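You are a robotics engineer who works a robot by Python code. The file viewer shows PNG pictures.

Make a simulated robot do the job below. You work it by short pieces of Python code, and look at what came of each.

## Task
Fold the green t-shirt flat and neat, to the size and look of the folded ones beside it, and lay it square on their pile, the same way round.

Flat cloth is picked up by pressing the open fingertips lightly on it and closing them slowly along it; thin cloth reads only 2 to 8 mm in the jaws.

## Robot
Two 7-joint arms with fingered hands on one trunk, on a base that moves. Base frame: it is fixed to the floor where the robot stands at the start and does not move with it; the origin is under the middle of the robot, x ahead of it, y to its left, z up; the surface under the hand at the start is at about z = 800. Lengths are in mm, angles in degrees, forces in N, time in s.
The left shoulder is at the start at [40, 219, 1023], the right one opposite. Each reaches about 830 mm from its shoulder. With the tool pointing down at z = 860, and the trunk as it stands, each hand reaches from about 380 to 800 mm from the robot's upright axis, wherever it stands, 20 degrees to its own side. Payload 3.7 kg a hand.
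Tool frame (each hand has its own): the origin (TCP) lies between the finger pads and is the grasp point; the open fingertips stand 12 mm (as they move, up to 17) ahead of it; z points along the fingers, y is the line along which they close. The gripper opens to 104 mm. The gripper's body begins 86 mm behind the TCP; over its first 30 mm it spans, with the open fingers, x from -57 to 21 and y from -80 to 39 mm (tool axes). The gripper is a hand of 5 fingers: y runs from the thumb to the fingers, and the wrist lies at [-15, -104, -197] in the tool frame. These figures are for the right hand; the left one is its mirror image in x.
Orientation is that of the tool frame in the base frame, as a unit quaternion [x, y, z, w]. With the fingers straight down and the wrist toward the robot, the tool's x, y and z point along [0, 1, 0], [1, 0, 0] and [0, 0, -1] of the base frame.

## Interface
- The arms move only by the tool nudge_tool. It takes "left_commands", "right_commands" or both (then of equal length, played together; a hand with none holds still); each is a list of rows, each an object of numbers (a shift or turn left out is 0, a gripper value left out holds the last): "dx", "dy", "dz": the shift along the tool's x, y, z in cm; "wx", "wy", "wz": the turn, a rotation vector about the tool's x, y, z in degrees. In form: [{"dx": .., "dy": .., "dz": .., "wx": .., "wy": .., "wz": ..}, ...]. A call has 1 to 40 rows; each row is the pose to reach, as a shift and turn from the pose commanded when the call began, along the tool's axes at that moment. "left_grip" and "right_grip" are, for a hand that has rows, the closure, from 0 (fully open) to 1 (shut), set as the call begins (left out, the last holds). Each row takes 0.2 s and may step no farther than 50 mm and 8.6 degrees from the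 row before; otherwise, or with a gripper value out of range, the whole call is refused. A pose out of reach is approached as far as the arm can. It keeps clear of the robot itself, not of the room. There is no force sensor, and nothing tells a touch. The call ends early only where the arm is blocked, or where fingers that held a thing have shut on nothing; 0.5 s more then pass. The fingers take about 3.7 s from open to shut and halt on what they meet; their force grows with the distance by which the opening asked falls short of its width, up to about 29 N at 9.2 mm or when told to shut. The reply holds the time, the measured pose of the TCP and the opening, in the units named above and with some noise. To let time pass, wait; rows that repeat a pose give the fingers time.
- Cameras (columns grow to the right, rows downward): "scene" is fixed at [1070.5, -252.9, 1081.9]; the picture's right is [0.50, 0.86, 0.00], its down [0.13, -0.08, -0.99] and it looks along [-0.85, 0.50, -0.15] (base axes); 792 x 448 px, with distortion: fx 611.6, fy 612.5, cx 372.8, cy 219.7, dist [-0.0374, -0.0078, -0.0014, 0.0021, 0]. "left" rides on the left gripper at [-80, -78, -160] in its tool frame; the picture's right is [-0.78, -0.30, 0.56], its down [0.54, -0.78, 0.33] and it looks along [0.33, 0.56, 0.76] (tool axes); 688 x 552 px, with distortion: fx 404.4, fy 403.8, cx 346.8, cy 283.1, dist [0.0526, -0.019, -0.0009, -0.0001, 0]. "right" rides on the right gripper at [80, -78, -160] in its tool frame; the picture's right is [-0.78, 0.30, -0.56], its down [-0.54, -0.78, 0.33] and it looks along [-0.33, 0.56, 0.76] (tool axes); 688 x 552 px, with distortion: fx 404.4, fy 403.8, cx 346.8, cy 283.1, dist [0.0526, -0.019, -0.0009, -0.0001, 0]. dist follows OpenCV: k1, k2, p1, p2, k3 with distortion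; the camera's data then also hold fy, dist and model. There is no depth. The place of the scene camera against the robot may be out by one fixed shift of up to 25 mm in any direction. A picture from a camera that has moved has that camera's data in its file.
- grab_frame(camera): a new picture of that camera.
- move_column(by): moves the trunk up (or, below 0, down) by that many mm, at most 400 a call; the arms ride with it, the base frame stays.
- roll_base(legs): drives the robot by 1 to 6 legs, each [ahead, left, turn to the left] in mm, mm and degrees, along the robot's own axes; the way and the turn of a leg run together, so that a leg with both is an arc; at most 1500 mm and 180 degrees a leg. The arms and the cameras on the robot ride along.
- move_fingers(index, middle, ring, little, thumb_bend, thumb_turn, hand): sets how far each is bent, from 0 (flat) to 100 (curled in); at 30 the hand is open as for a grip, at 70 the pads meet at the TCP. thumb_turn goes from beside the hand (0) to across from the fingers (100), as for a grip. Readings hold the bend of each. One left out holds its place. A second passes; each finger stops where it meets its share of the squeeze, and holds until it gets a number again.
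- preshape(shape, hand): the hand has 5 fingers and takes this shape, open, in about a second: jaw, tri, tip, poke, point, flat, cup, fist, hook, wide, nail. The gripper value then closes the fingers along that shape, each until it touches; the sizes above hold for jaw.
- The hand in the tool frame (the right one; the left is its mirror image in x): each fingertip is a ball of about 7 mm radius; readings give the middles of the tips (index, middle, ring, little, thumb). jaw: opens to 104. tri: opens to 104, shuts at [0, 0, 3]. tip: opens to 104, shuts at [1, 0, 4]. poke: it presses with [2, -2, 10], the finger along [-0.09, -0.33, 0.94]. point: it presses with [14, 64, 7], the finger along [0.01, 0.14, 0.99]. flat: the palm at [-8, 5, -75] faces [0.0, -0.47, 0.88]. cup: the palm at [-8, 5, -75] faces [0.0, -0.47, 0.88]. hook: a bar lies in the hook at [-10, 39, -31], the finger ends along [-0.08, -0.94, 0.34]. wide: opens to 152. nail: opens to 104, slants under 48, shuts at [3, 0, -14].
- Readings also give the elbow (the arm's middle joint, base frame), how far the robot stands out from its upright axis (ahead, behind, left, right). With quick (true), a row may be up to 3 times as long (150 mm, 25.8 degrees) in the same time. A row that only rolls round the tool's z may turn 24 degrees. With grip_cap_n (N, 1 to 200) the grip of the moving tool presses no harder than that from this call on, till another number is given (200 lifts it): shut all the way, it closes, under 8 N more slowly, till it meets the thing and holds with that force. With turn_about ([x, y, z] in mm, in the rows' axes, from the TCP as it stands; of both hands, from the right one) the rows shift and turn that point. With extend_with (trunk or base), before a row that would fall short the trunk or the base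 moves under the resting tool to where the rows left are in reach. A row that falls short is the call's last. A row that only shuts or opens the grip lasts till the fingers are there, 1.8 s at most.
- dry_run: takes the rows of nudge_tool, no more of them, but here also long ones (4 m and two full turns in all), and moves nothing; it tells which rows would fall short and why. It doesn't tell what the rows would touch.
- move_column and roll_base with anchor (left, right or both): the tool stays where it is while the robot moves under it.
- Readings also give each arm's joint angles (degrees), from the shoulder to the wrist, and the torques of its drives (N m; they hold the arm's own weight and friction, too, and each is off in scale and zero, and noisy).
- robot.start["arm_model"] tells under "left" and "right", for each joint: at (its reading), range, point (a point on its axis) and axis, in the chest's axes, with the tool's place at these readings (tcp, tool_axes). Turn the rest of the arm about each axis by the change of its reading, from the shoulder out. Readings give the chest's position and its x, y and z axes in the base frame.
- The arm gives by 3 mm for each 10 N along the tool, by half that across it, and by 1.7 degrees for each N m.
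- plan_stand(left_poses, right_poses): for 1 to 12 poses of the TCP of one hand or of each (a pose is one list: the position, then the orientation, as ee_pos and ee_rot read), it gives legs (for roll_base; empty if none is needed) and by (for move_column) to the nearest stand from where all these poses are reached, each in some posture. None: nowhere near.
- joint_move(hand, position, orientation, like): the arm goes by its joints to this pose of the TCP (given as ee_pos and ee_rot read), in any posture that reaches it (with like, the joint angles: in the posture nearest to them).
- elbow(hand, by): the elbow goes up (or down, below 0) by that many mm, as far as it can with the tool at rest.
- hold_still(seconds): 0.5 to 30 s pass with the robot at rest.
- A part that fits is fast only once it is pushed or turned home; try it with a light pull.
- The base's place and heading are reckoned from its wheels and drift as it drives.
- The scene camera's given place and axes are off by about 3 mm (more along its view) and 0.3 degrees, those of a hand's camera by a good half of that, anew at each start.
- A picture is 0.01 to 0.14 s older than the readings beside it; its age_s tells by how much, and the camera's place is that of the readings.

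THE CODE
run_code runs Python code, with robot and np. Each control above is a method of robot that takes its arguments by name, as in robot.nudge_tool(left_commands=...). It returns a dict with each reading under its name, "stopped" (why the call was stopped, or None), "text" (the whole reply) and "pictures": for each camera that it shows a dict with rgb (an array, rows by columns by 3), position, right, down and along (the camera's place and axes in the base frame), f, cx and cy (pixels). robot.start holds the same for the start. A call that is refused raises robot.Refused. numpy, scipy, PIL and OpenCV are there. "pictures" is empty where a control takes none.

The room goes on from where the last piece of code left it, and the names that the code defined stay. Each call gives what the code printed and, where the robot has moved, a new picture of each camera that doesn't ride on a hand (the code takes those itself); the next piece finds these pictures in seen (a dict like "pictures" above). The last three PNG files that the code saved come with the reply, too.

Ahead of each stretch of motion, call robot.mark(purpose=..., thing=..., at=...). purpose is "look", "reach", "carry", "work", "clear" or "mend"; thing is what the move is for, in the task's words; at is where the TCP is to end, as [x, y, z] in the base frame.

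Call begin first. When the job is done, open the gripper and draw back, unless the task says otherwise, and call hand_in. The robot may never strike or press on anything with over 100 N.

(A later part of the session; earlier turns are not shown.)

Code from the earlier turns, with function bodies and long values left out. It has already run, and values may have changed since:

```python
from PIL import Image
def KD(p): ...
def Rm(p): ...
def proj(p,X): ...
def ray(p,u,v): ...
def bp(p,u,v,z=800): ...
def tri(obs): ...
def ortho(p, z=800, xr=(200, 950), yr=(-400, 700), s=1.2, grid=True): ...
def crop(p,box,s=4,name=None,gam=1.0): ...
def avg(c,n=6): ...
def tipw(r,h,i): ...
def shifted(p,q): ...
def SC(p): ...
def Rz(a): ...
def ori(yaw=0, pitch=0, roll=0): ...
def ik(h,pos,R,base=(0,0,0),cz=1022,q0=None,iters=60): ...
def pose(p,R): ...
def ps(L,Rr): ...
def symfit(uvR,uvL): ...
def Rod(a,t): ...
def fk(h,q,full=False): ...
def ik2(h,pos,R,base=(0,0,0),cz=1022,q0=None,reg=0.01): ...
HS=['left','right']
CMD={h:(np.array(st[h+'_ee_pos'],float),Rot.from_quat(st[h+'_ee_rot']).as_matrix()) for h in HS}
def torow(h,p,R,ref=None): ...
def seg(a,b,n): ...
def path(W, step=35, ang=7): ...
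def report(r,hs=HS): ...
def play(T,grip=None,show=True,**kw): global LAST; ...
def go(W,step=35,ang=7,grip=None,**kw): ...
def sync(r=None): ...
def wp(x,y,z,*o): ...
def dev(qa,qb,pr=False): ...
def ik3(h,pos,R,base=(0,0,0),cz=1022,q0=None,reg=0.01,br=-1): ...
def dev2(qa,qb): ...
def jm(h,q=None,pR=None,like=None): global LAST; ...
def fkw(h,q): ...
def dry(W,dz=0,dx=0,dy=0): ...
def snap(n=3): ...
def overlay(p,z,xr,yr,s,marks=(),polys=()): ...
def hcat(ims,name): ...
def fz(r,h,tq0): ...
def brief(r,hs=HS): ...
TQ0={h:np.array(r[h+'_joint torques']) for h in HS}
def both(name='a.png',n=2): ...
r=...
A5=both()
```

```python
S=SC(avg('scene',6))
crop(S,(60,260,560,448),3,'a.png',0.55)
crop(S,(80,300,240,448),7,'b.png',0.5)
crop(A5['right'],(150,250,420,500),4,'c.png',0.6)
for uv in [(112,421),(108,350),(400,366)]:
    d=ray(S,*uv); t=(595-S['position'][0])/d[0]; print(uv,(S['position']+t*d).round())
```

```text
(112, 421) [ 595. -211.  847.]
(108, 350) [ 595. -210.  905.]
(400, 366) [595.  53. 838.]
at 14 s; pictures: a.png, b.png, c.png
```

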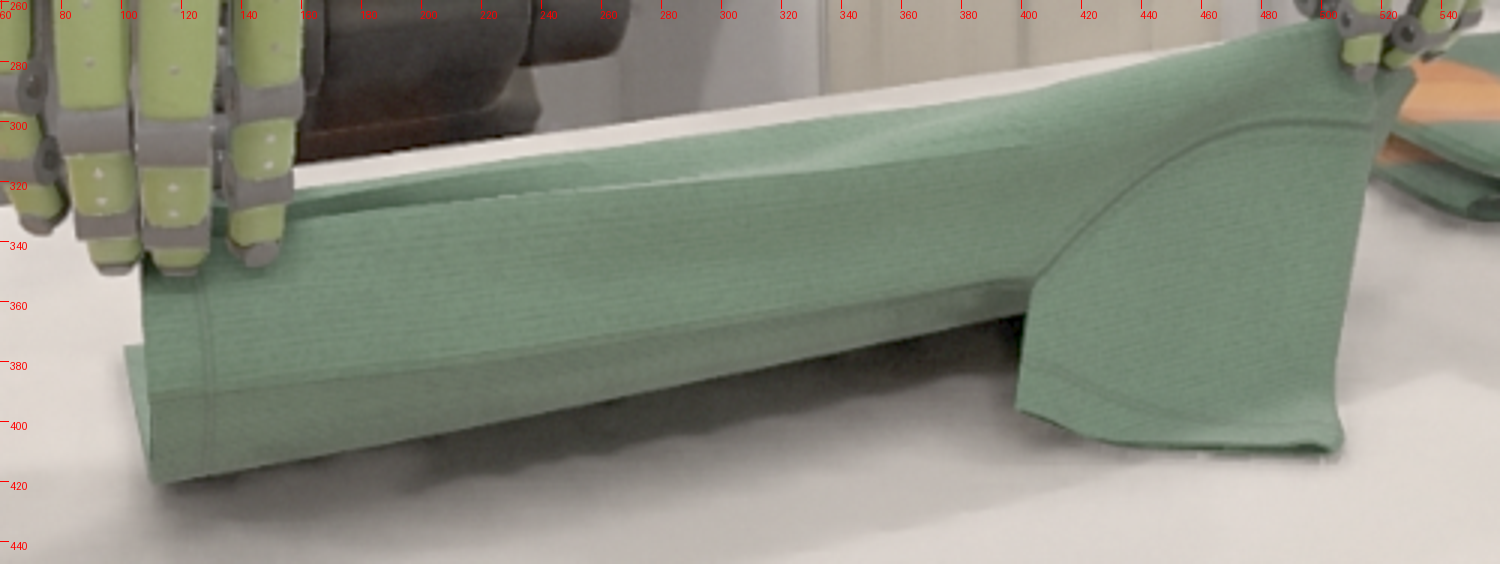

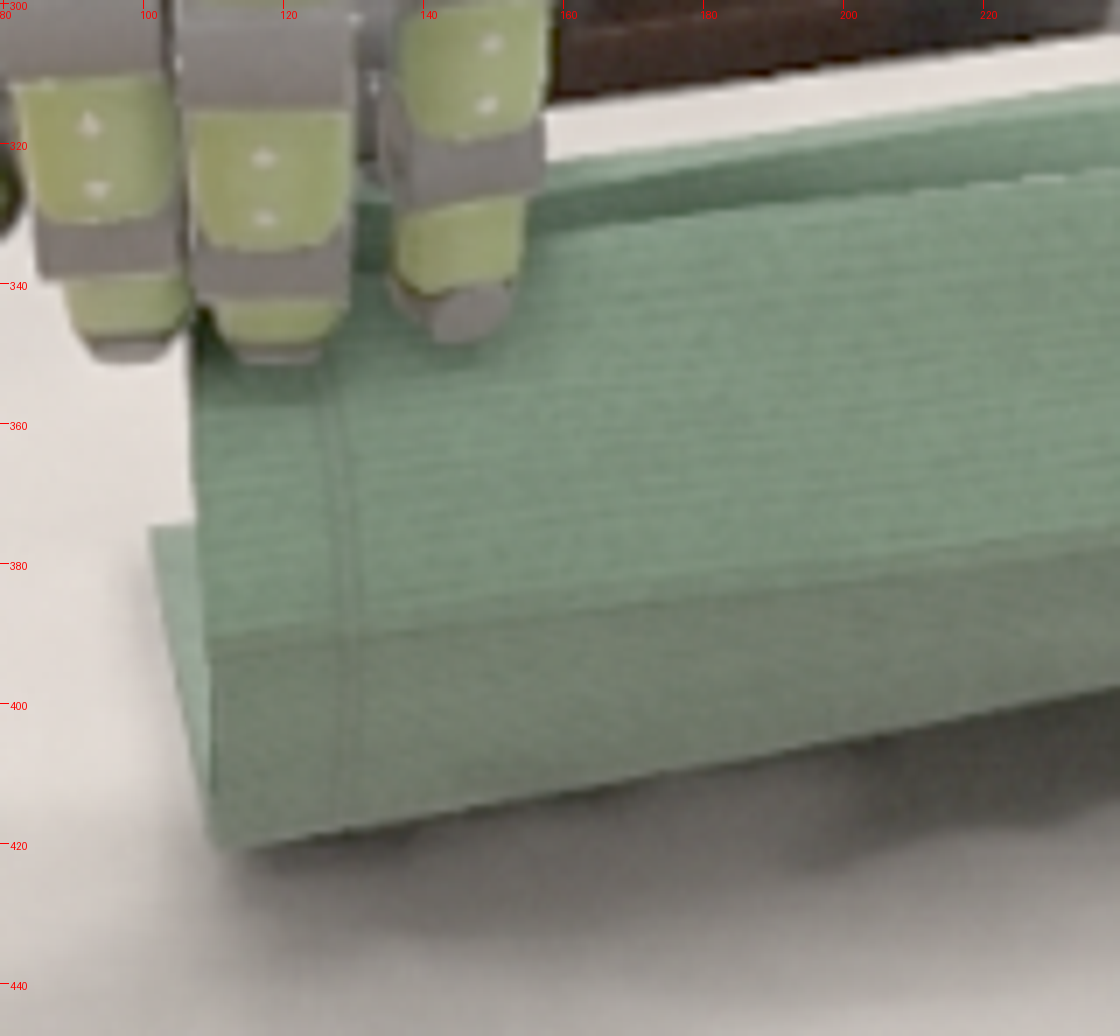

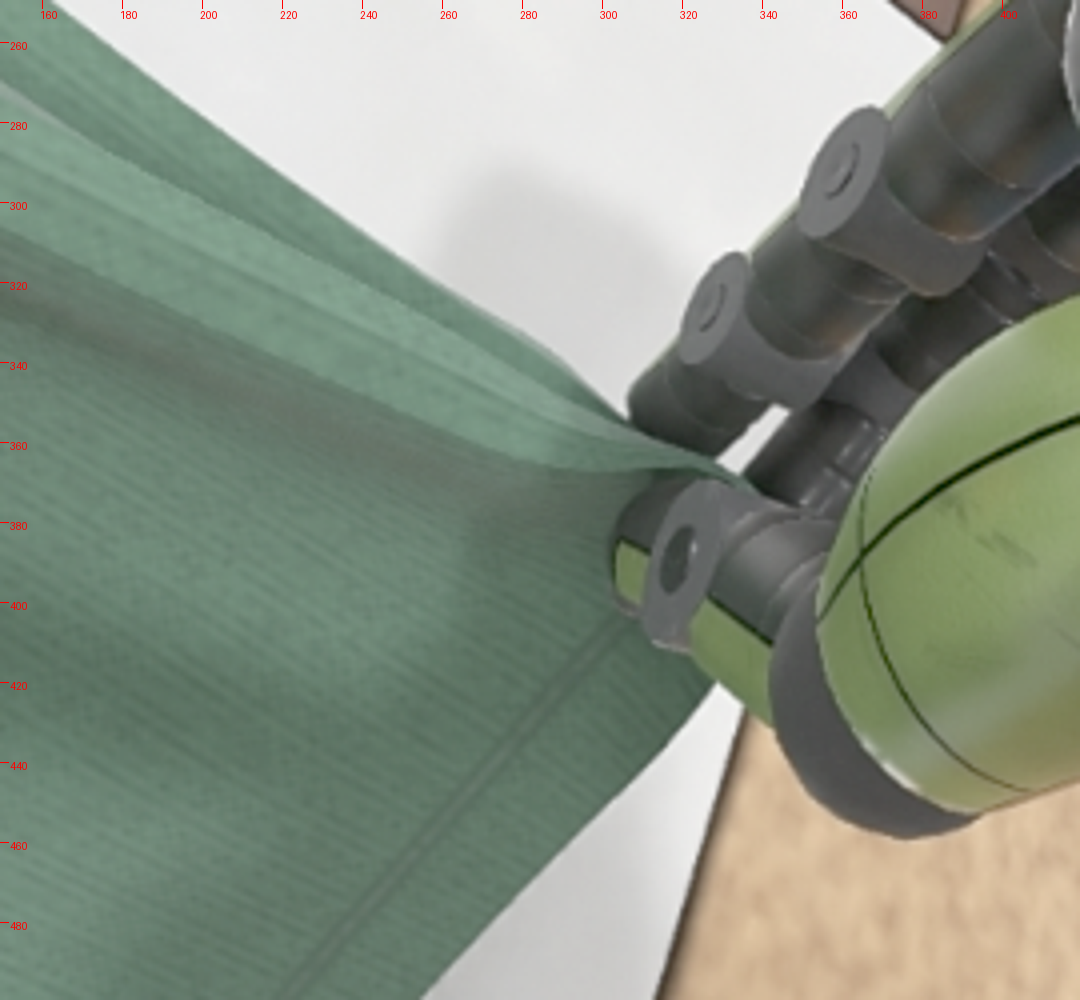

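```python
for uv in [(112,421),(101,374),(250,395),(400,365)]: print(uv,bp(S,*uv,802).round())
crop(S,(95,365,155,430),16,'b.png',0.6)
overlay(A5['right'],803,(380,700),(-280,0),3).save('a.png')
```

```text
(112, 421) [ 503. -203.  802.]
(101, 374) [ 385. -200.  802.]
(250, 395) [512. -73. 802.]
(400, 365) [522.  99. 802.]
at 14 s; pictures: b.png, a.png
```

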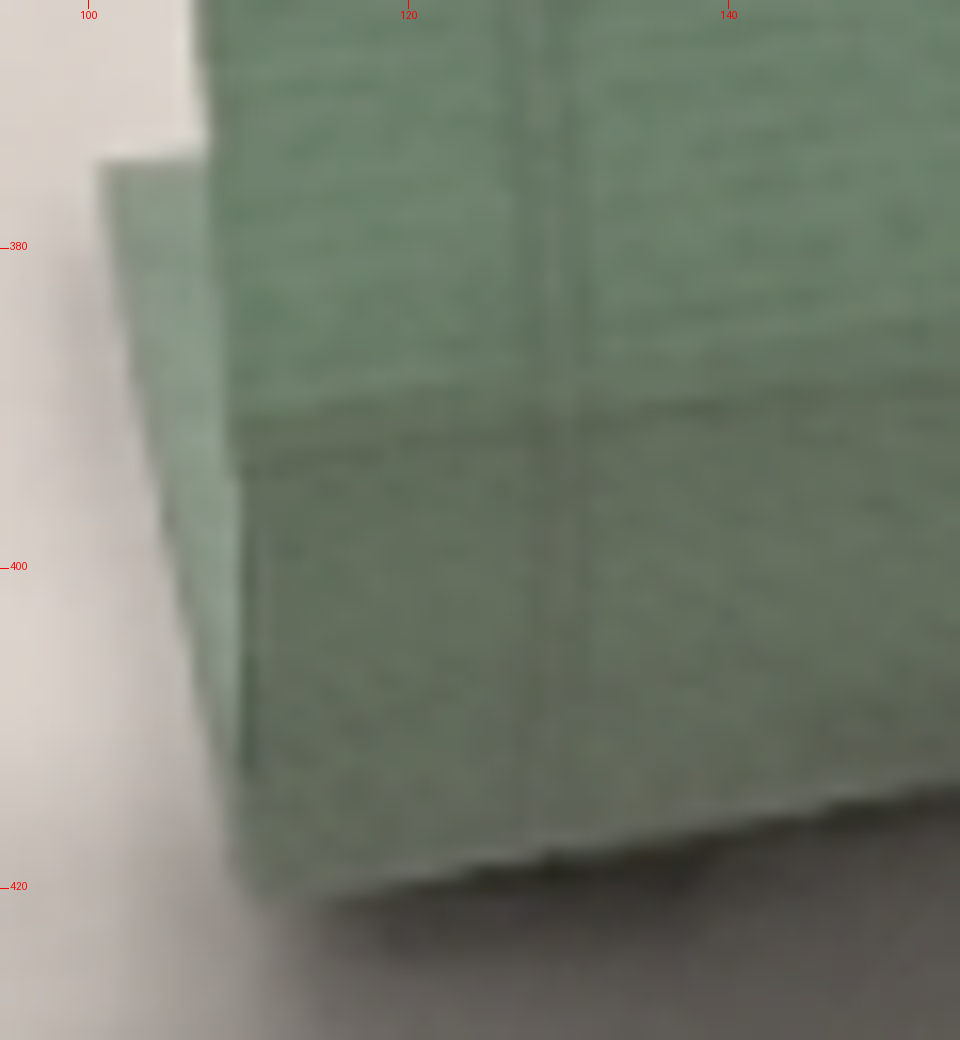

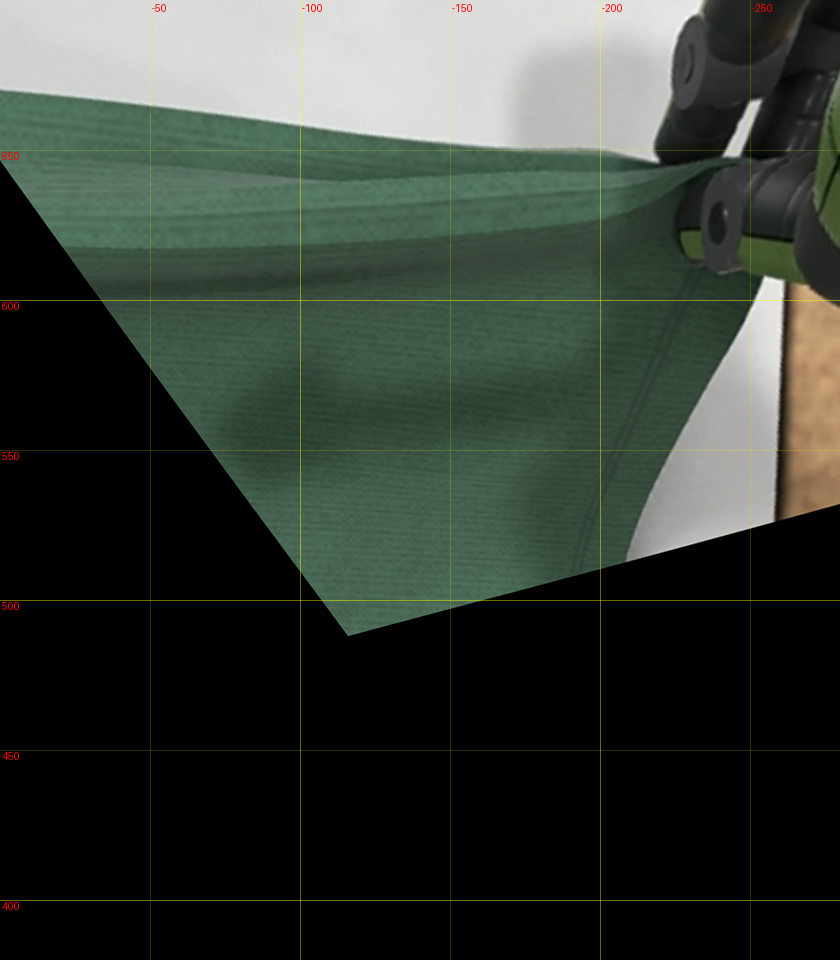

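```python
W={'left':[wp(640,196,1010,0,18),wp(720,196,1120,0,35),wp(785,196,1160,0,45)],'right':[wp(636,-191,1010,0,18),wp(720,-191,1120,0,35),wp(785,-191,1160,0,45)]}
dry(W)
r=go(W,step=[26,26,18])
A6=both()
```

```text
every row is in reach
t 18.0 stopped None chest [2.9, -0.1, 1023.1] out [800.0, 410.0, 400.0, 400.0]
left [783.7, 195.5, 1161.4] err [-1.3 -0.5  1.4] [-0.1  0.1 -0.3] open 0.0 elbow [331.0, 324.0, 1096.0]
   q [102.4, 22.6, -68.4, 52.1, 39.7, -45.7, 37.7] tq [21.59, 1.15, 7.75, 0.94, -0.68, 0.76, 0.01]
   tips [[-6.3, 1.1, 4.0], [10.4, -2.6, 2.6], [26.2, -0.4, 0.9], [42.6, 1.9, -11.8], [-0.8, -13.0, 1.9]]
right [784.1, -190.4, 1161.7] err [-0.9  0.6  1.7] [-0.1 -0.1 -0.2] open 0.0 elbow [332.1, -321.0, 1096.0]
   q [102.5, 22.0, -68.8, 52.2, -141.7, 46.3, -140.9] tq [19.04, 0.54, 4.86, 0.43, -0.81, -1.04, 0.12]
   tips [[6.1, 2.5, 3.7], [-11.9, -1.0, 3.4], [-27.1, 0.6, -0.4], [-43.3, 2.3, -12.1], [2.2, -14.4, 2.0]]
at 19 s; pictures: scene, a.png
```

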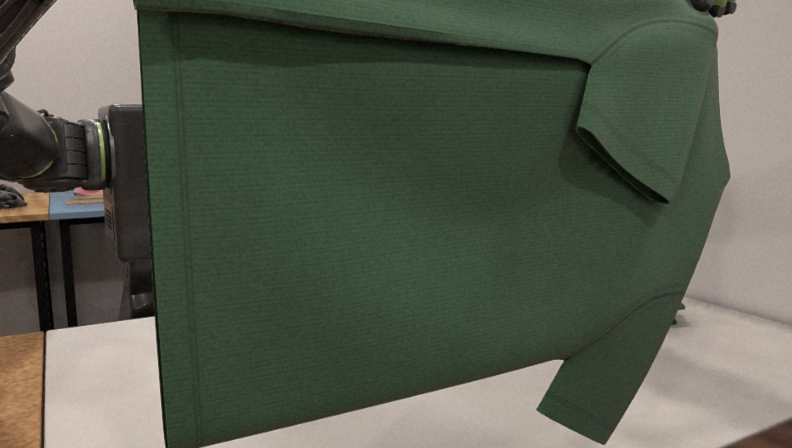

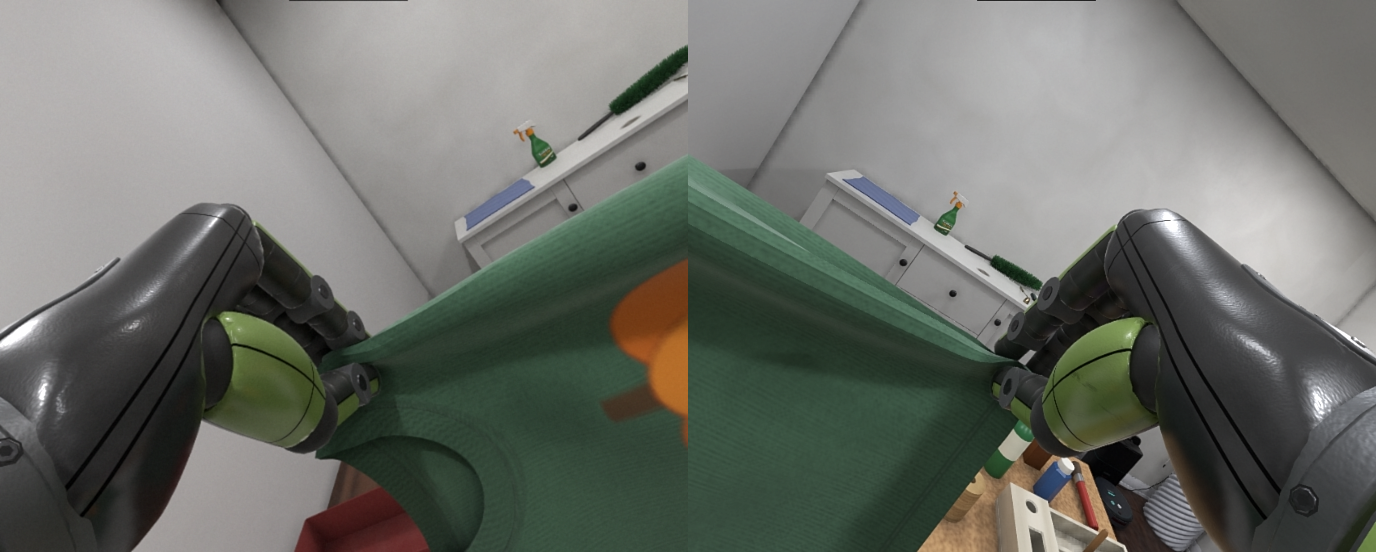

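```python
S=SC(avg('scene',3))
def onx(p,u,v,x):
    d=ray(p,u,v); return (p['position']+(x-p['position'][0])/d[0]*d).round()
for n,uv in dict(cufftip=(604,444),cuffin=(537,410),armpit=(566,359),hem=(167,447),collar=(730,181),flaphem=(139,10),flaparm=(590,63),flapcuff=(668,203),flapcuffin=(577,130)).items(): print(n,onx(S,*uv,785),onx(S,*uv,770),onx(S,*uv,805))
Image.fromarray(S['rgb']).resize((1584,896)).save('a.png')
```

```text
cufftip [785. 120. 829.] [770. 139. 816.] [805.  94. 847.]
cuffin [785.  45. 877.] [770.  61. 867.] [805.  24. 891.]
armpit [785.  71. 910.] [770.  88. 901.] [805.  48. 922.]
hem [ 785. -204.  920.] [ 770. -201.  912.] [ 805. -207.  931.]
collar [ 785.  255. 1027.] [ 770.  281. 1024.] [ 805.  219. 1031.]
flaphem [ 785. -204. 1125.] [ 770. -202. 1127.] [ 805. -208. 1122.]
flaparm [ 785.   77. 1114.] [ 770.   94. 1116.] [ 805.   54. 1112.]
flapcuff [ 785.  173. 1014.] [ 770.  195. 1011.] [ 805.  143. 1019.]
flapcuffin [ 785.   68. 1071.] [ 770.   85. 1070.] [ 805.   46. 1071.]
at 20 s; pictures: a.png
```

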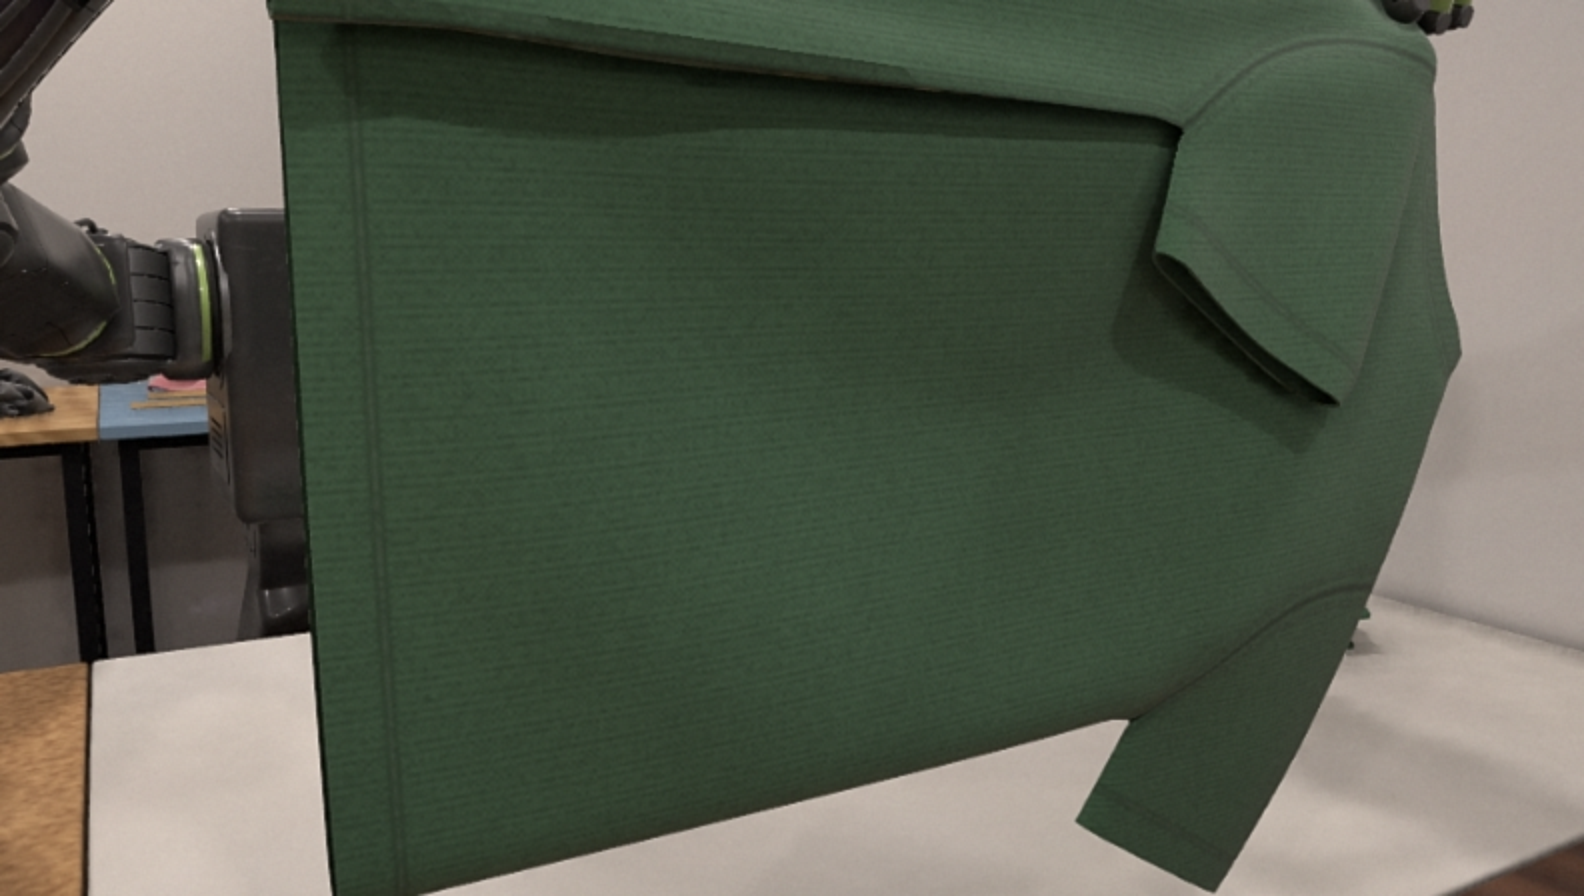

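```python
def two(x,z,pt,yl=196,yr=-191,dx=0): return wp(x+dx,yl,z,0,pt),wp(x-dx,yr,z,0,pt)
def W2(L): return {'left':[l[0] for l in L],'right':[l[1] for l in L]}
W=W2([two(788,1135,45),two(765,1120,43),two(730,1098,40),two(690,1068,37)])
r=go(W,step=[14,14,17,18])
A7=both()
```

```text
t 22.4 stopped None chest [2.6, 0.1, 1022.2] out [710.0, 410.0, 480.0, 480.0]
left [688.7, 196.2, 1069.7] err [-1.3  0.2  1.7] [ 0.  -0.3  0. ] open 0.0 elbow [296.0, 406.0, 1052.0]
   q [95.1, 39.4, -70.7, 88.2, 36.8, -62.3, 53.3] tq [18.78, 0.73, 9.87, -0.57, -0.85, 0.46, -0.06]
   tips [[-6.3, 1.1, 4.0], [10.4, -2.6, 2.6], [26.2, -0.4, 0.9], [42.6, 1.9, -11.8], [-0.8, -13.0, 1.9]]
right [688.6, -190.7, 1069.7] err [-1.4  0.3  1.7] [ 0.1 -0.3 -0.2] open 0.0 elbow [299.0, -401.8, 1047.8]
   q [94.0, 38.4, -69.1, 88.4, -144.4, 63.4, -126.9] tq [16.14, 1.53, 6.64, -0.16, -1.08, -0.83, -0.02]
   tips [[6.1, 2.5, 3.7], [-11.9, -1.0, 3.4], [-27.1, 0.6, -0.4], [-43.3, 2.3, -12.1], [2.2, -14.4, 2.0]]
at 23 s; pictures: scene, a.png
```

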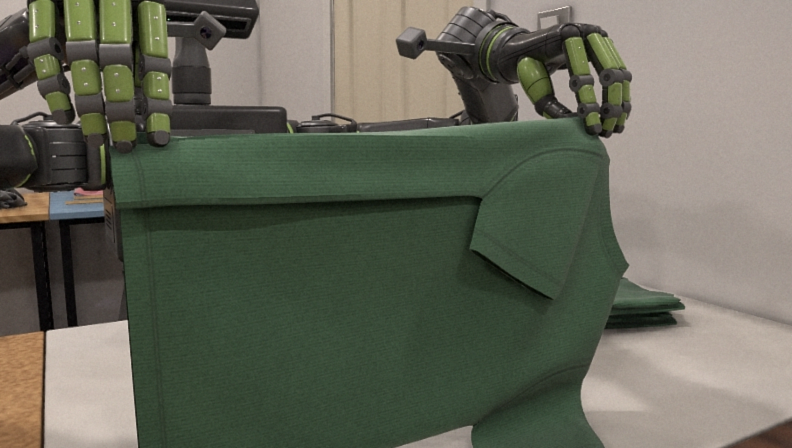

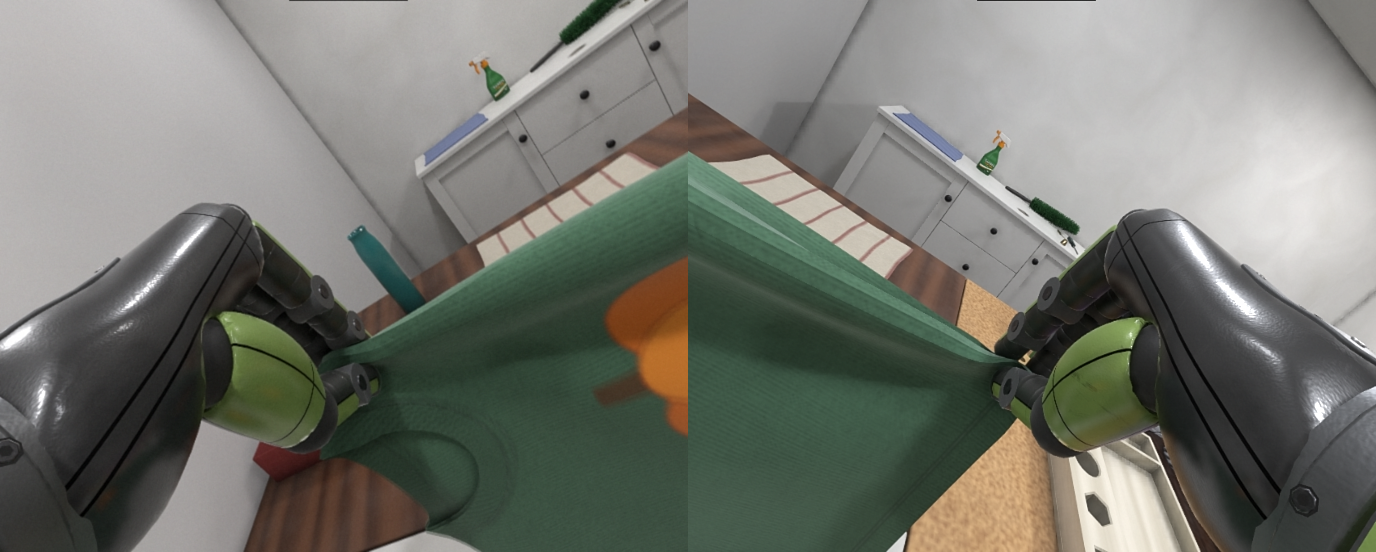

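```python
W=W2([two(680,1046,36),two(640,1020,33),two(560,948,28),two(505,897,25)])
r=go(W,step=[14,16,20,20])
A8=both()
```

```text
t 27.5 stopped None chest [1.2, 0.1, 1021.4] out [530.0, 420.0, 550.0, 540.0]
left [504.8, 196.3, 897.2] err [-0.2  0.3  0.2] [ 0.1  0.  -0.2] open 0.0 elbow [216.9, 481.9, 995.0]
   q [79.9, 59.2, -75.9, 131.9, 30.5, -77.7, 74.6] tq [13.77, 1.69, 9.93, -0.54, -0.92, 0.2, -0.08]
   tips [[-6.3, 1.1, 4.0], [10.4, -2.6, 2.6], [26.2, -0.4, 0.9], [42.6, 1.9, -11.8], [-0.8, -13.0, 1.9]]
right [503.6, -191.7, 898.0] err [-1.4 -0.7  1. ] [-0.2  0.1 -0.1] open 0.0 elbow [222.1, -477.1, 989.0]
   q [78.0, 57.8, -73.5, 132.1, -149.8, 79.9, -106.0] tq [12.22, 2.04, 6.22, -0.5, -1.05, -0.26, -0.13]
   tips [[6.7, 1.0, 4.3], [-11.9, -1.0, 3.4], [-27.1, 0.6, -0.4], [-43.3, 2.3, -12.1], [2.2, -14.4, 2.0]]
at 28 s; pictures: scene, a.png
```

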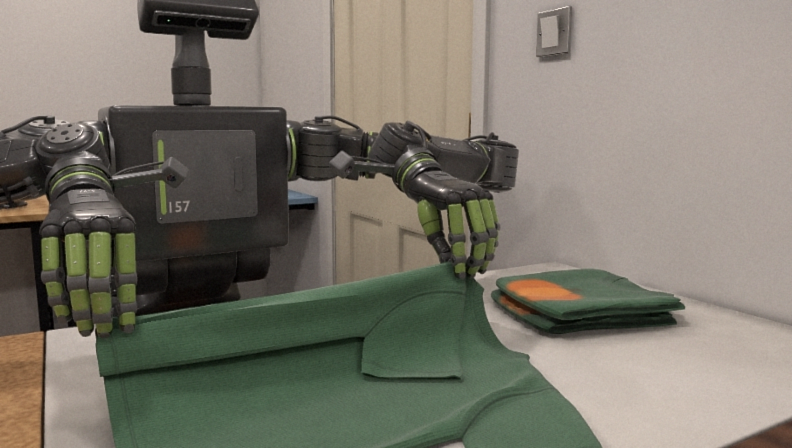

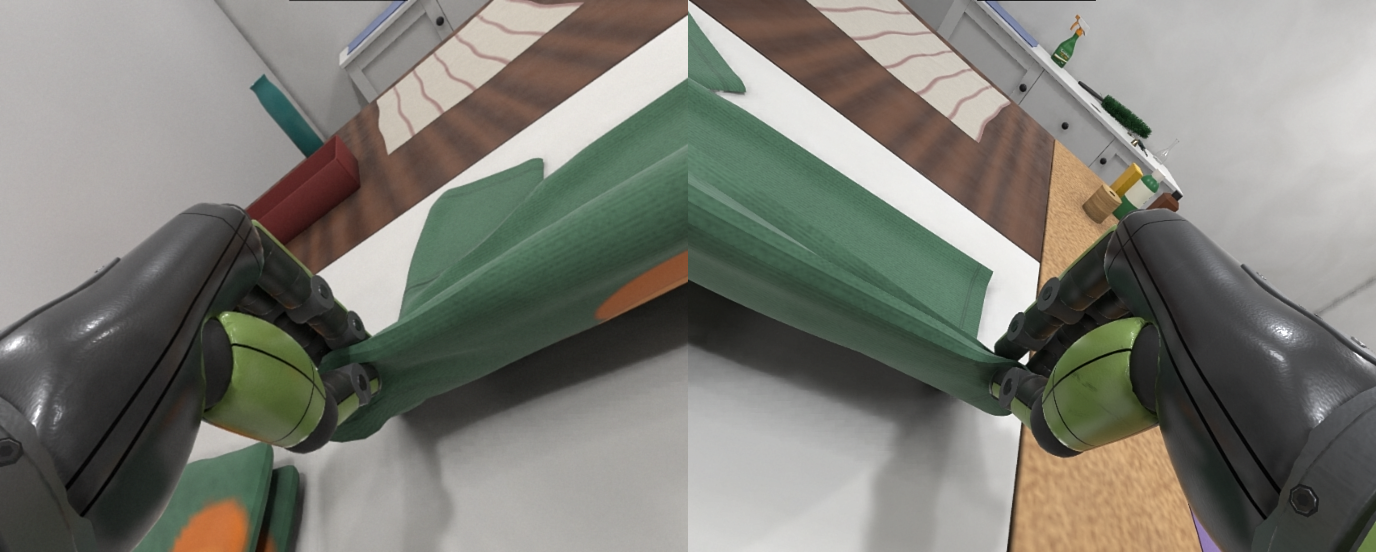

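```python
S=SC(avg('scene',3))
hcat([overlay(A8['left'],804,(380,820),(-50,350),2),overlay(A8['right'],804,(380,820),(-280,100),2)],'a.png')
crop(S,(330,250,620,448),5,'b.png',0.7)
print(bp(A8['right'],304,271,804))
```

```text
[ 709.06382679 -208.6054378   804.        ]
at 28 s; pictures: a.png, b.png
```

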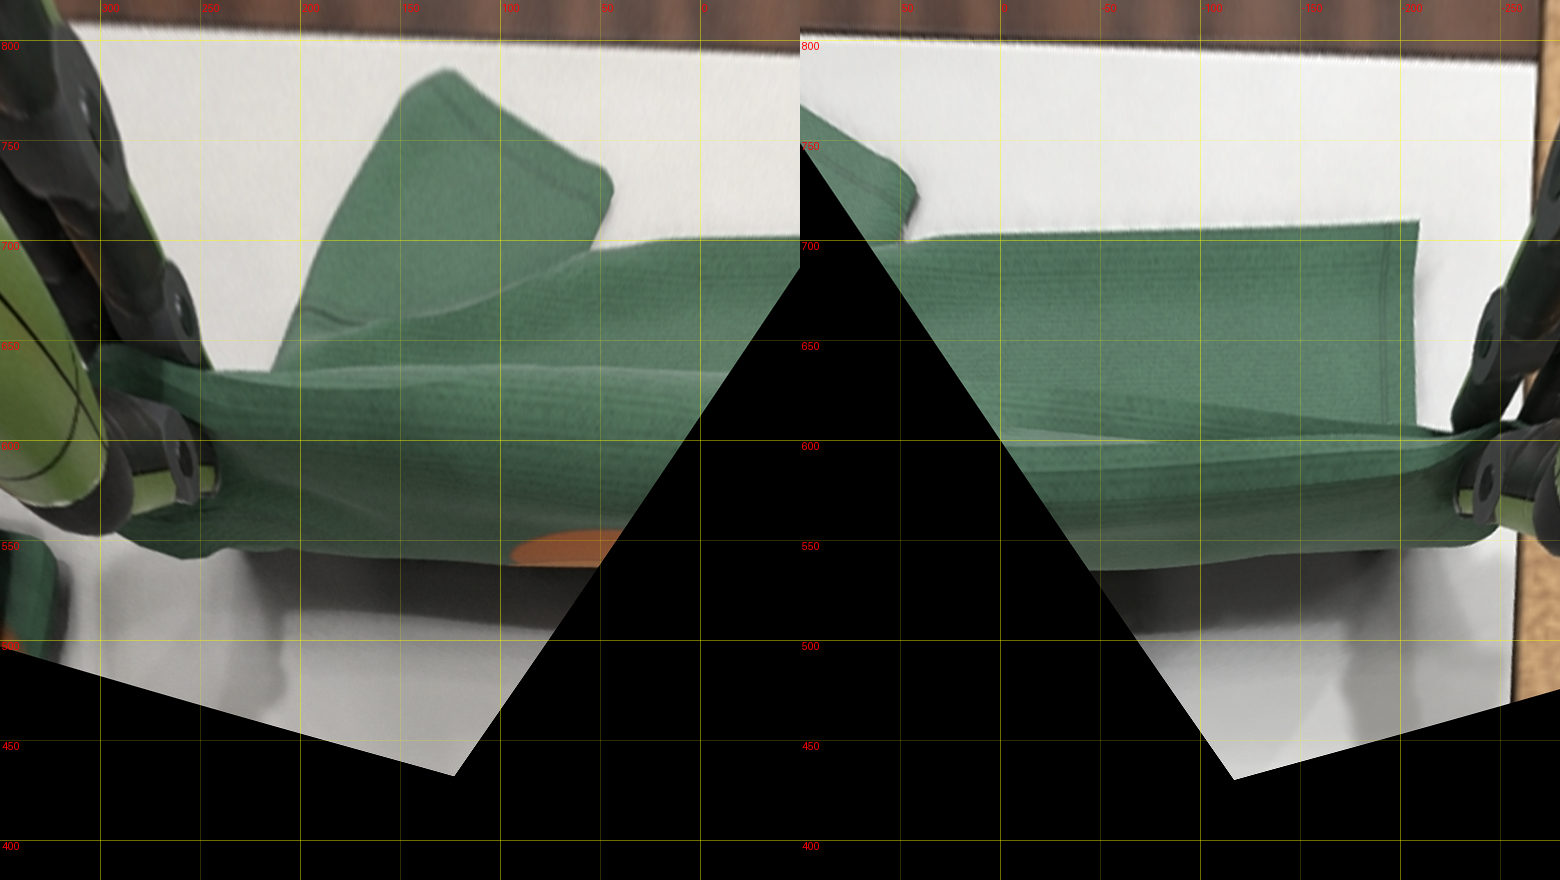

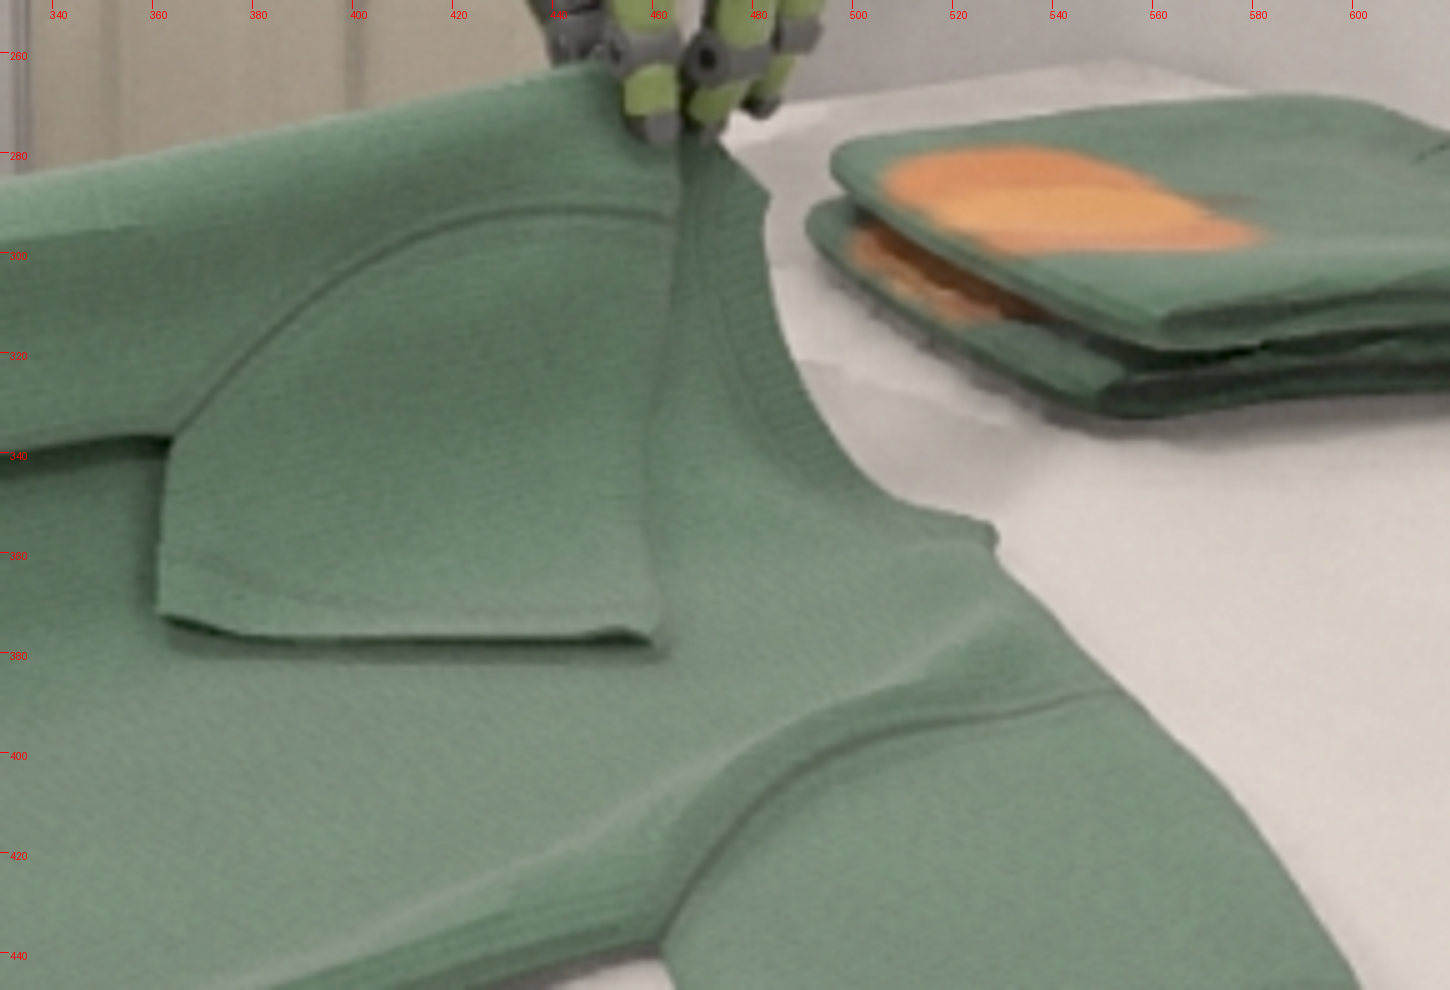

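```python
W={'left':[wp(472,196,850,0,22),wp(450,196,829,0,19),wp(434,196,824,0,17)],'right':[wp(472,-191,852,0,22),wp(450,-191,832,0,19),wp(434,-191,827,0,17)]}
dry(W)
r=go(W,step=[16,12,9])
A9=both()
hcat([overlay(A9['left'],804,(380,820),(-50,350),2),overlay(A9['right'],804,(380,820),(-280,100),2)],'b.png')
```

```text
every row is in reach
t 30.7 stopped None chest [0.4, -0.0, 1021.3] out [460.0, 420.0, 560.0, 560.0]
left [434.0, 196.4, 824.8] err [0.  0.4 0.8] [ 0.2 -0.2 -0.3] open 0.0 elbow [194.1, 493.0, 973.0]
   q [70.9, 63.1, -79.2, 141.8, 26.5, -81.6, 80.1] tq [11.65, 2.71, 8.83, 0.75, -0.91, 0.09, -0.04]
   tips [[-6.3, 1.1, 4.0], [10.4, -2.6, 2.6], [26.2, -0.4, 0.9], [42.6, 1.9, -11.8], [-0.8, -13.0, 1.9]]
right [432.7, -191.1, 828.4] err [-1.3 -0.1  1.4] [-0.  -0.2  0.1] open 0.0 elbow [197.8, -490.0, 969.0]
   q [70.0, 61.8, -77.5, 142.1, -153.1, 83.3, -99.9] tq [10.29, 2.81, 5.16, -0.04, -0.91, -0.18, -0.05]
   tips [[6.7, 1.0, 4.3], [-11.9, -1.0, 3.4], [-27.1, 0.6, -0.4], [-43.3, 2.3, -12.1], [2.2, -14.4, 2.0]]
at 31 s; pictures: scene, a.png, b.png
```

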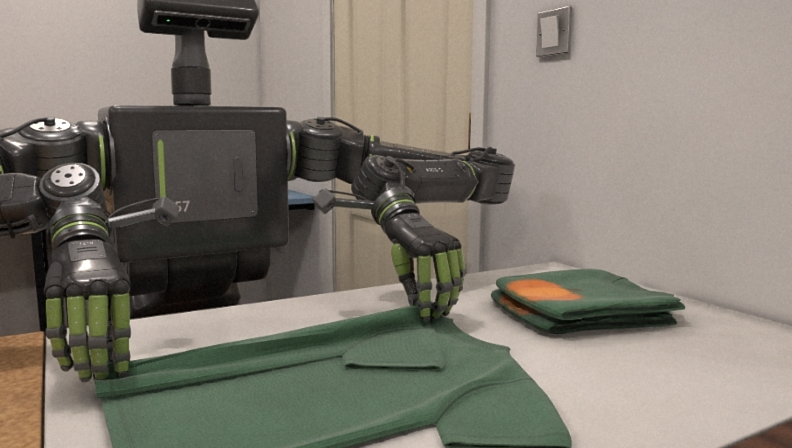

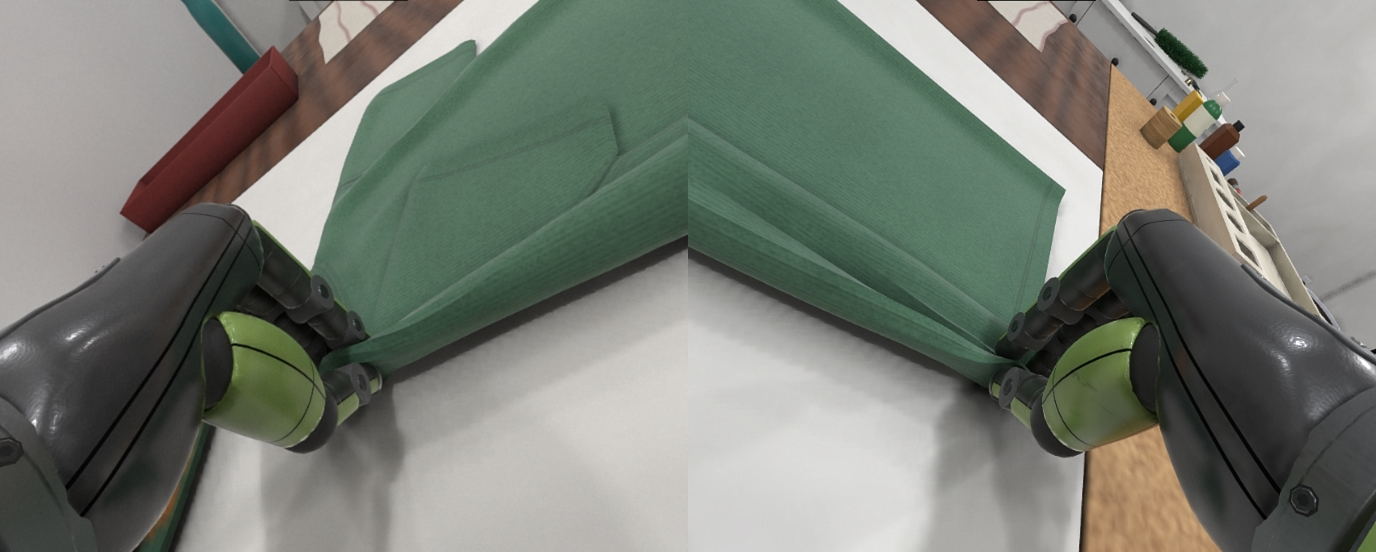

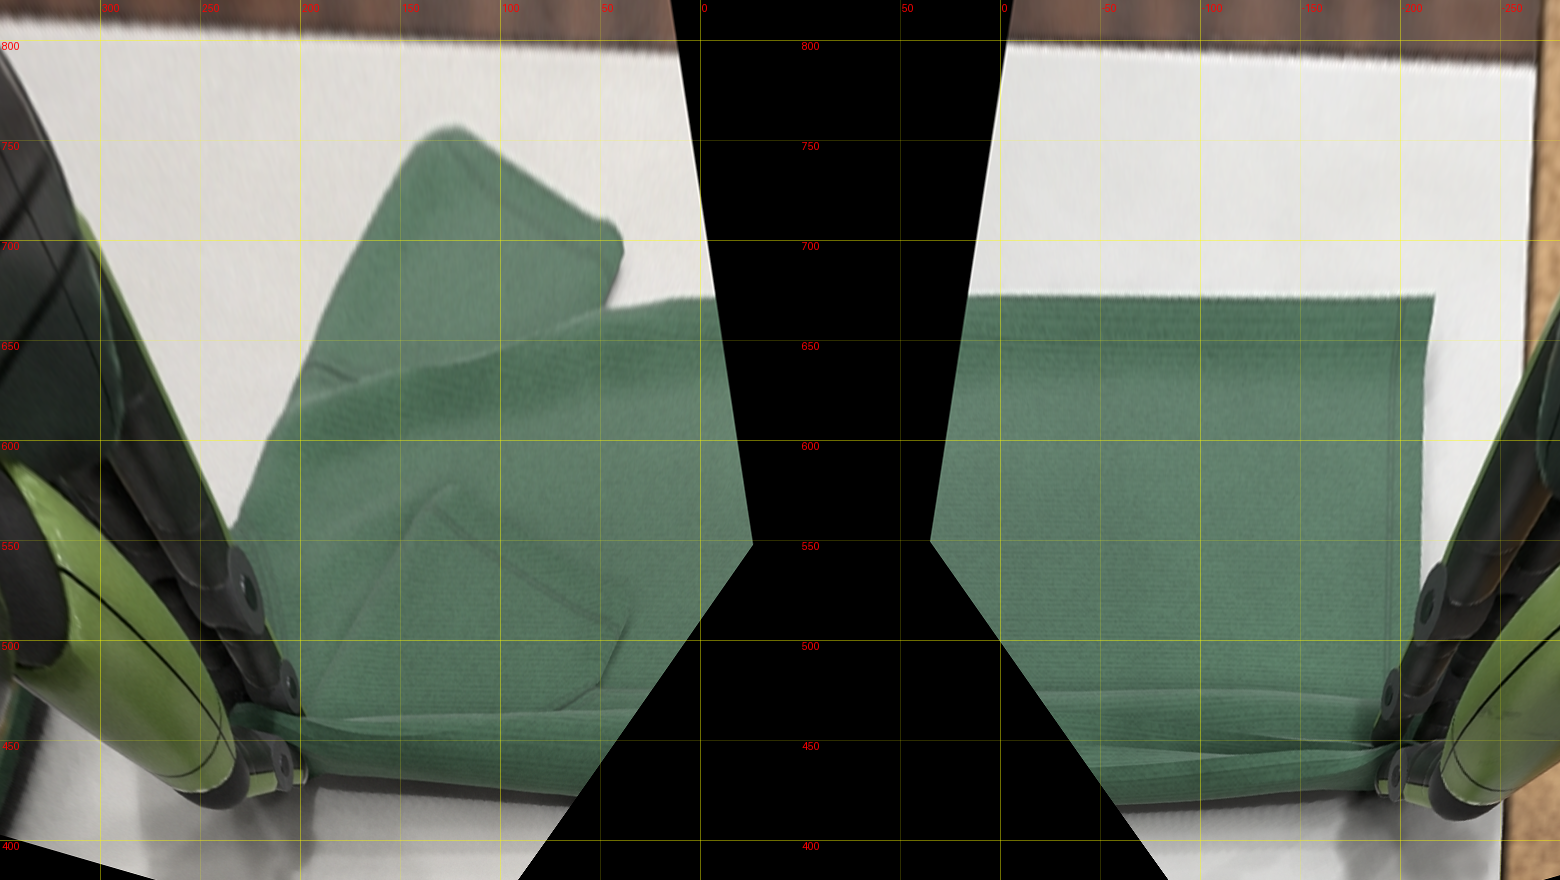

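```python
robot.mark(purpose='clear',thing='green t-shirt, first fold',at=[450,196,930])
T=path({'left':[wp(434,196,824,0,17),wp(434,196,825,0,17),wp(434,196,826,0,16),wp(432,196,829,0,15),wp(428,196,845,0,11),wp(430,196,880,0,5),wp(445,196,940,0,0)],
        'right':[wp(434,-191,827,0,17),wp(434,-191,828,0,17),wp(434,-191,829,0,16),wp(432,-191,832,0,15),wp(428,-191,848,0,11),wp(430,-191,882,0,5),wp(445,-191,940,0,0)]},step=[5,5,5,3,7,14,22])
r=play(T,grip=0.5)
A10=both(n=3)
hcat([overlay(A10['left'],806,(380,820),(-50,350),2),overlay(A10['right'],806,(380,820),(-280,100),2)],'b.png')
S=SC(avg('scene',5)); crop(S,(60,270,620,448),2.8,'c.png',0.7)
```

```text
t 35.1 stopped None chest [1.4, 0.1, 1024.4] out [510.0, 410.0, 540.0, 530.0]
left [444.1, 195.8, 941.1] err [-0.9 -0.2  1.1] [-0.2  0.  -0.2] open 51.5 elbow [238.0, 467.8, 1036.9]
   q [91.1, 54.8, -66.5, 124.7, 69.8, -95.3, 64.6] tq [13.34, 1.4, 9.2, -0.75, -0.76, 0.34, -0.02]
   tips [[-6.3, 32.9, 4.5], [10.6, 32.8, 4.2], [27.9, 34.1, 0.8], [42.4, 34.9, -12.0], [0.0, -35.5, 3.3]]
right [444.3, -190.9, 941.2] err [-0.7  0.1  1.2] [0.1 0.1 0.2] open 51.9 elbow [243.9, -463.1, 1033.0]
   q [89.8, 53.3, -64.9, 124.5, -110.9, 96.9, -115.1] tq [11.88, 0.93, 5.66, -1.01, -0.88, -0.56, 0.07]
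   tips [[5.8, 33.0, 4.4], [-10.4, 32.9, 2.9], [-26.8, 33.7, -0.2], [-43.1, 36.3, -11.8], [-0.5, -34.1, 2.9]]
at 35 s; pictures: scene, a.png, b.png, c.png
```

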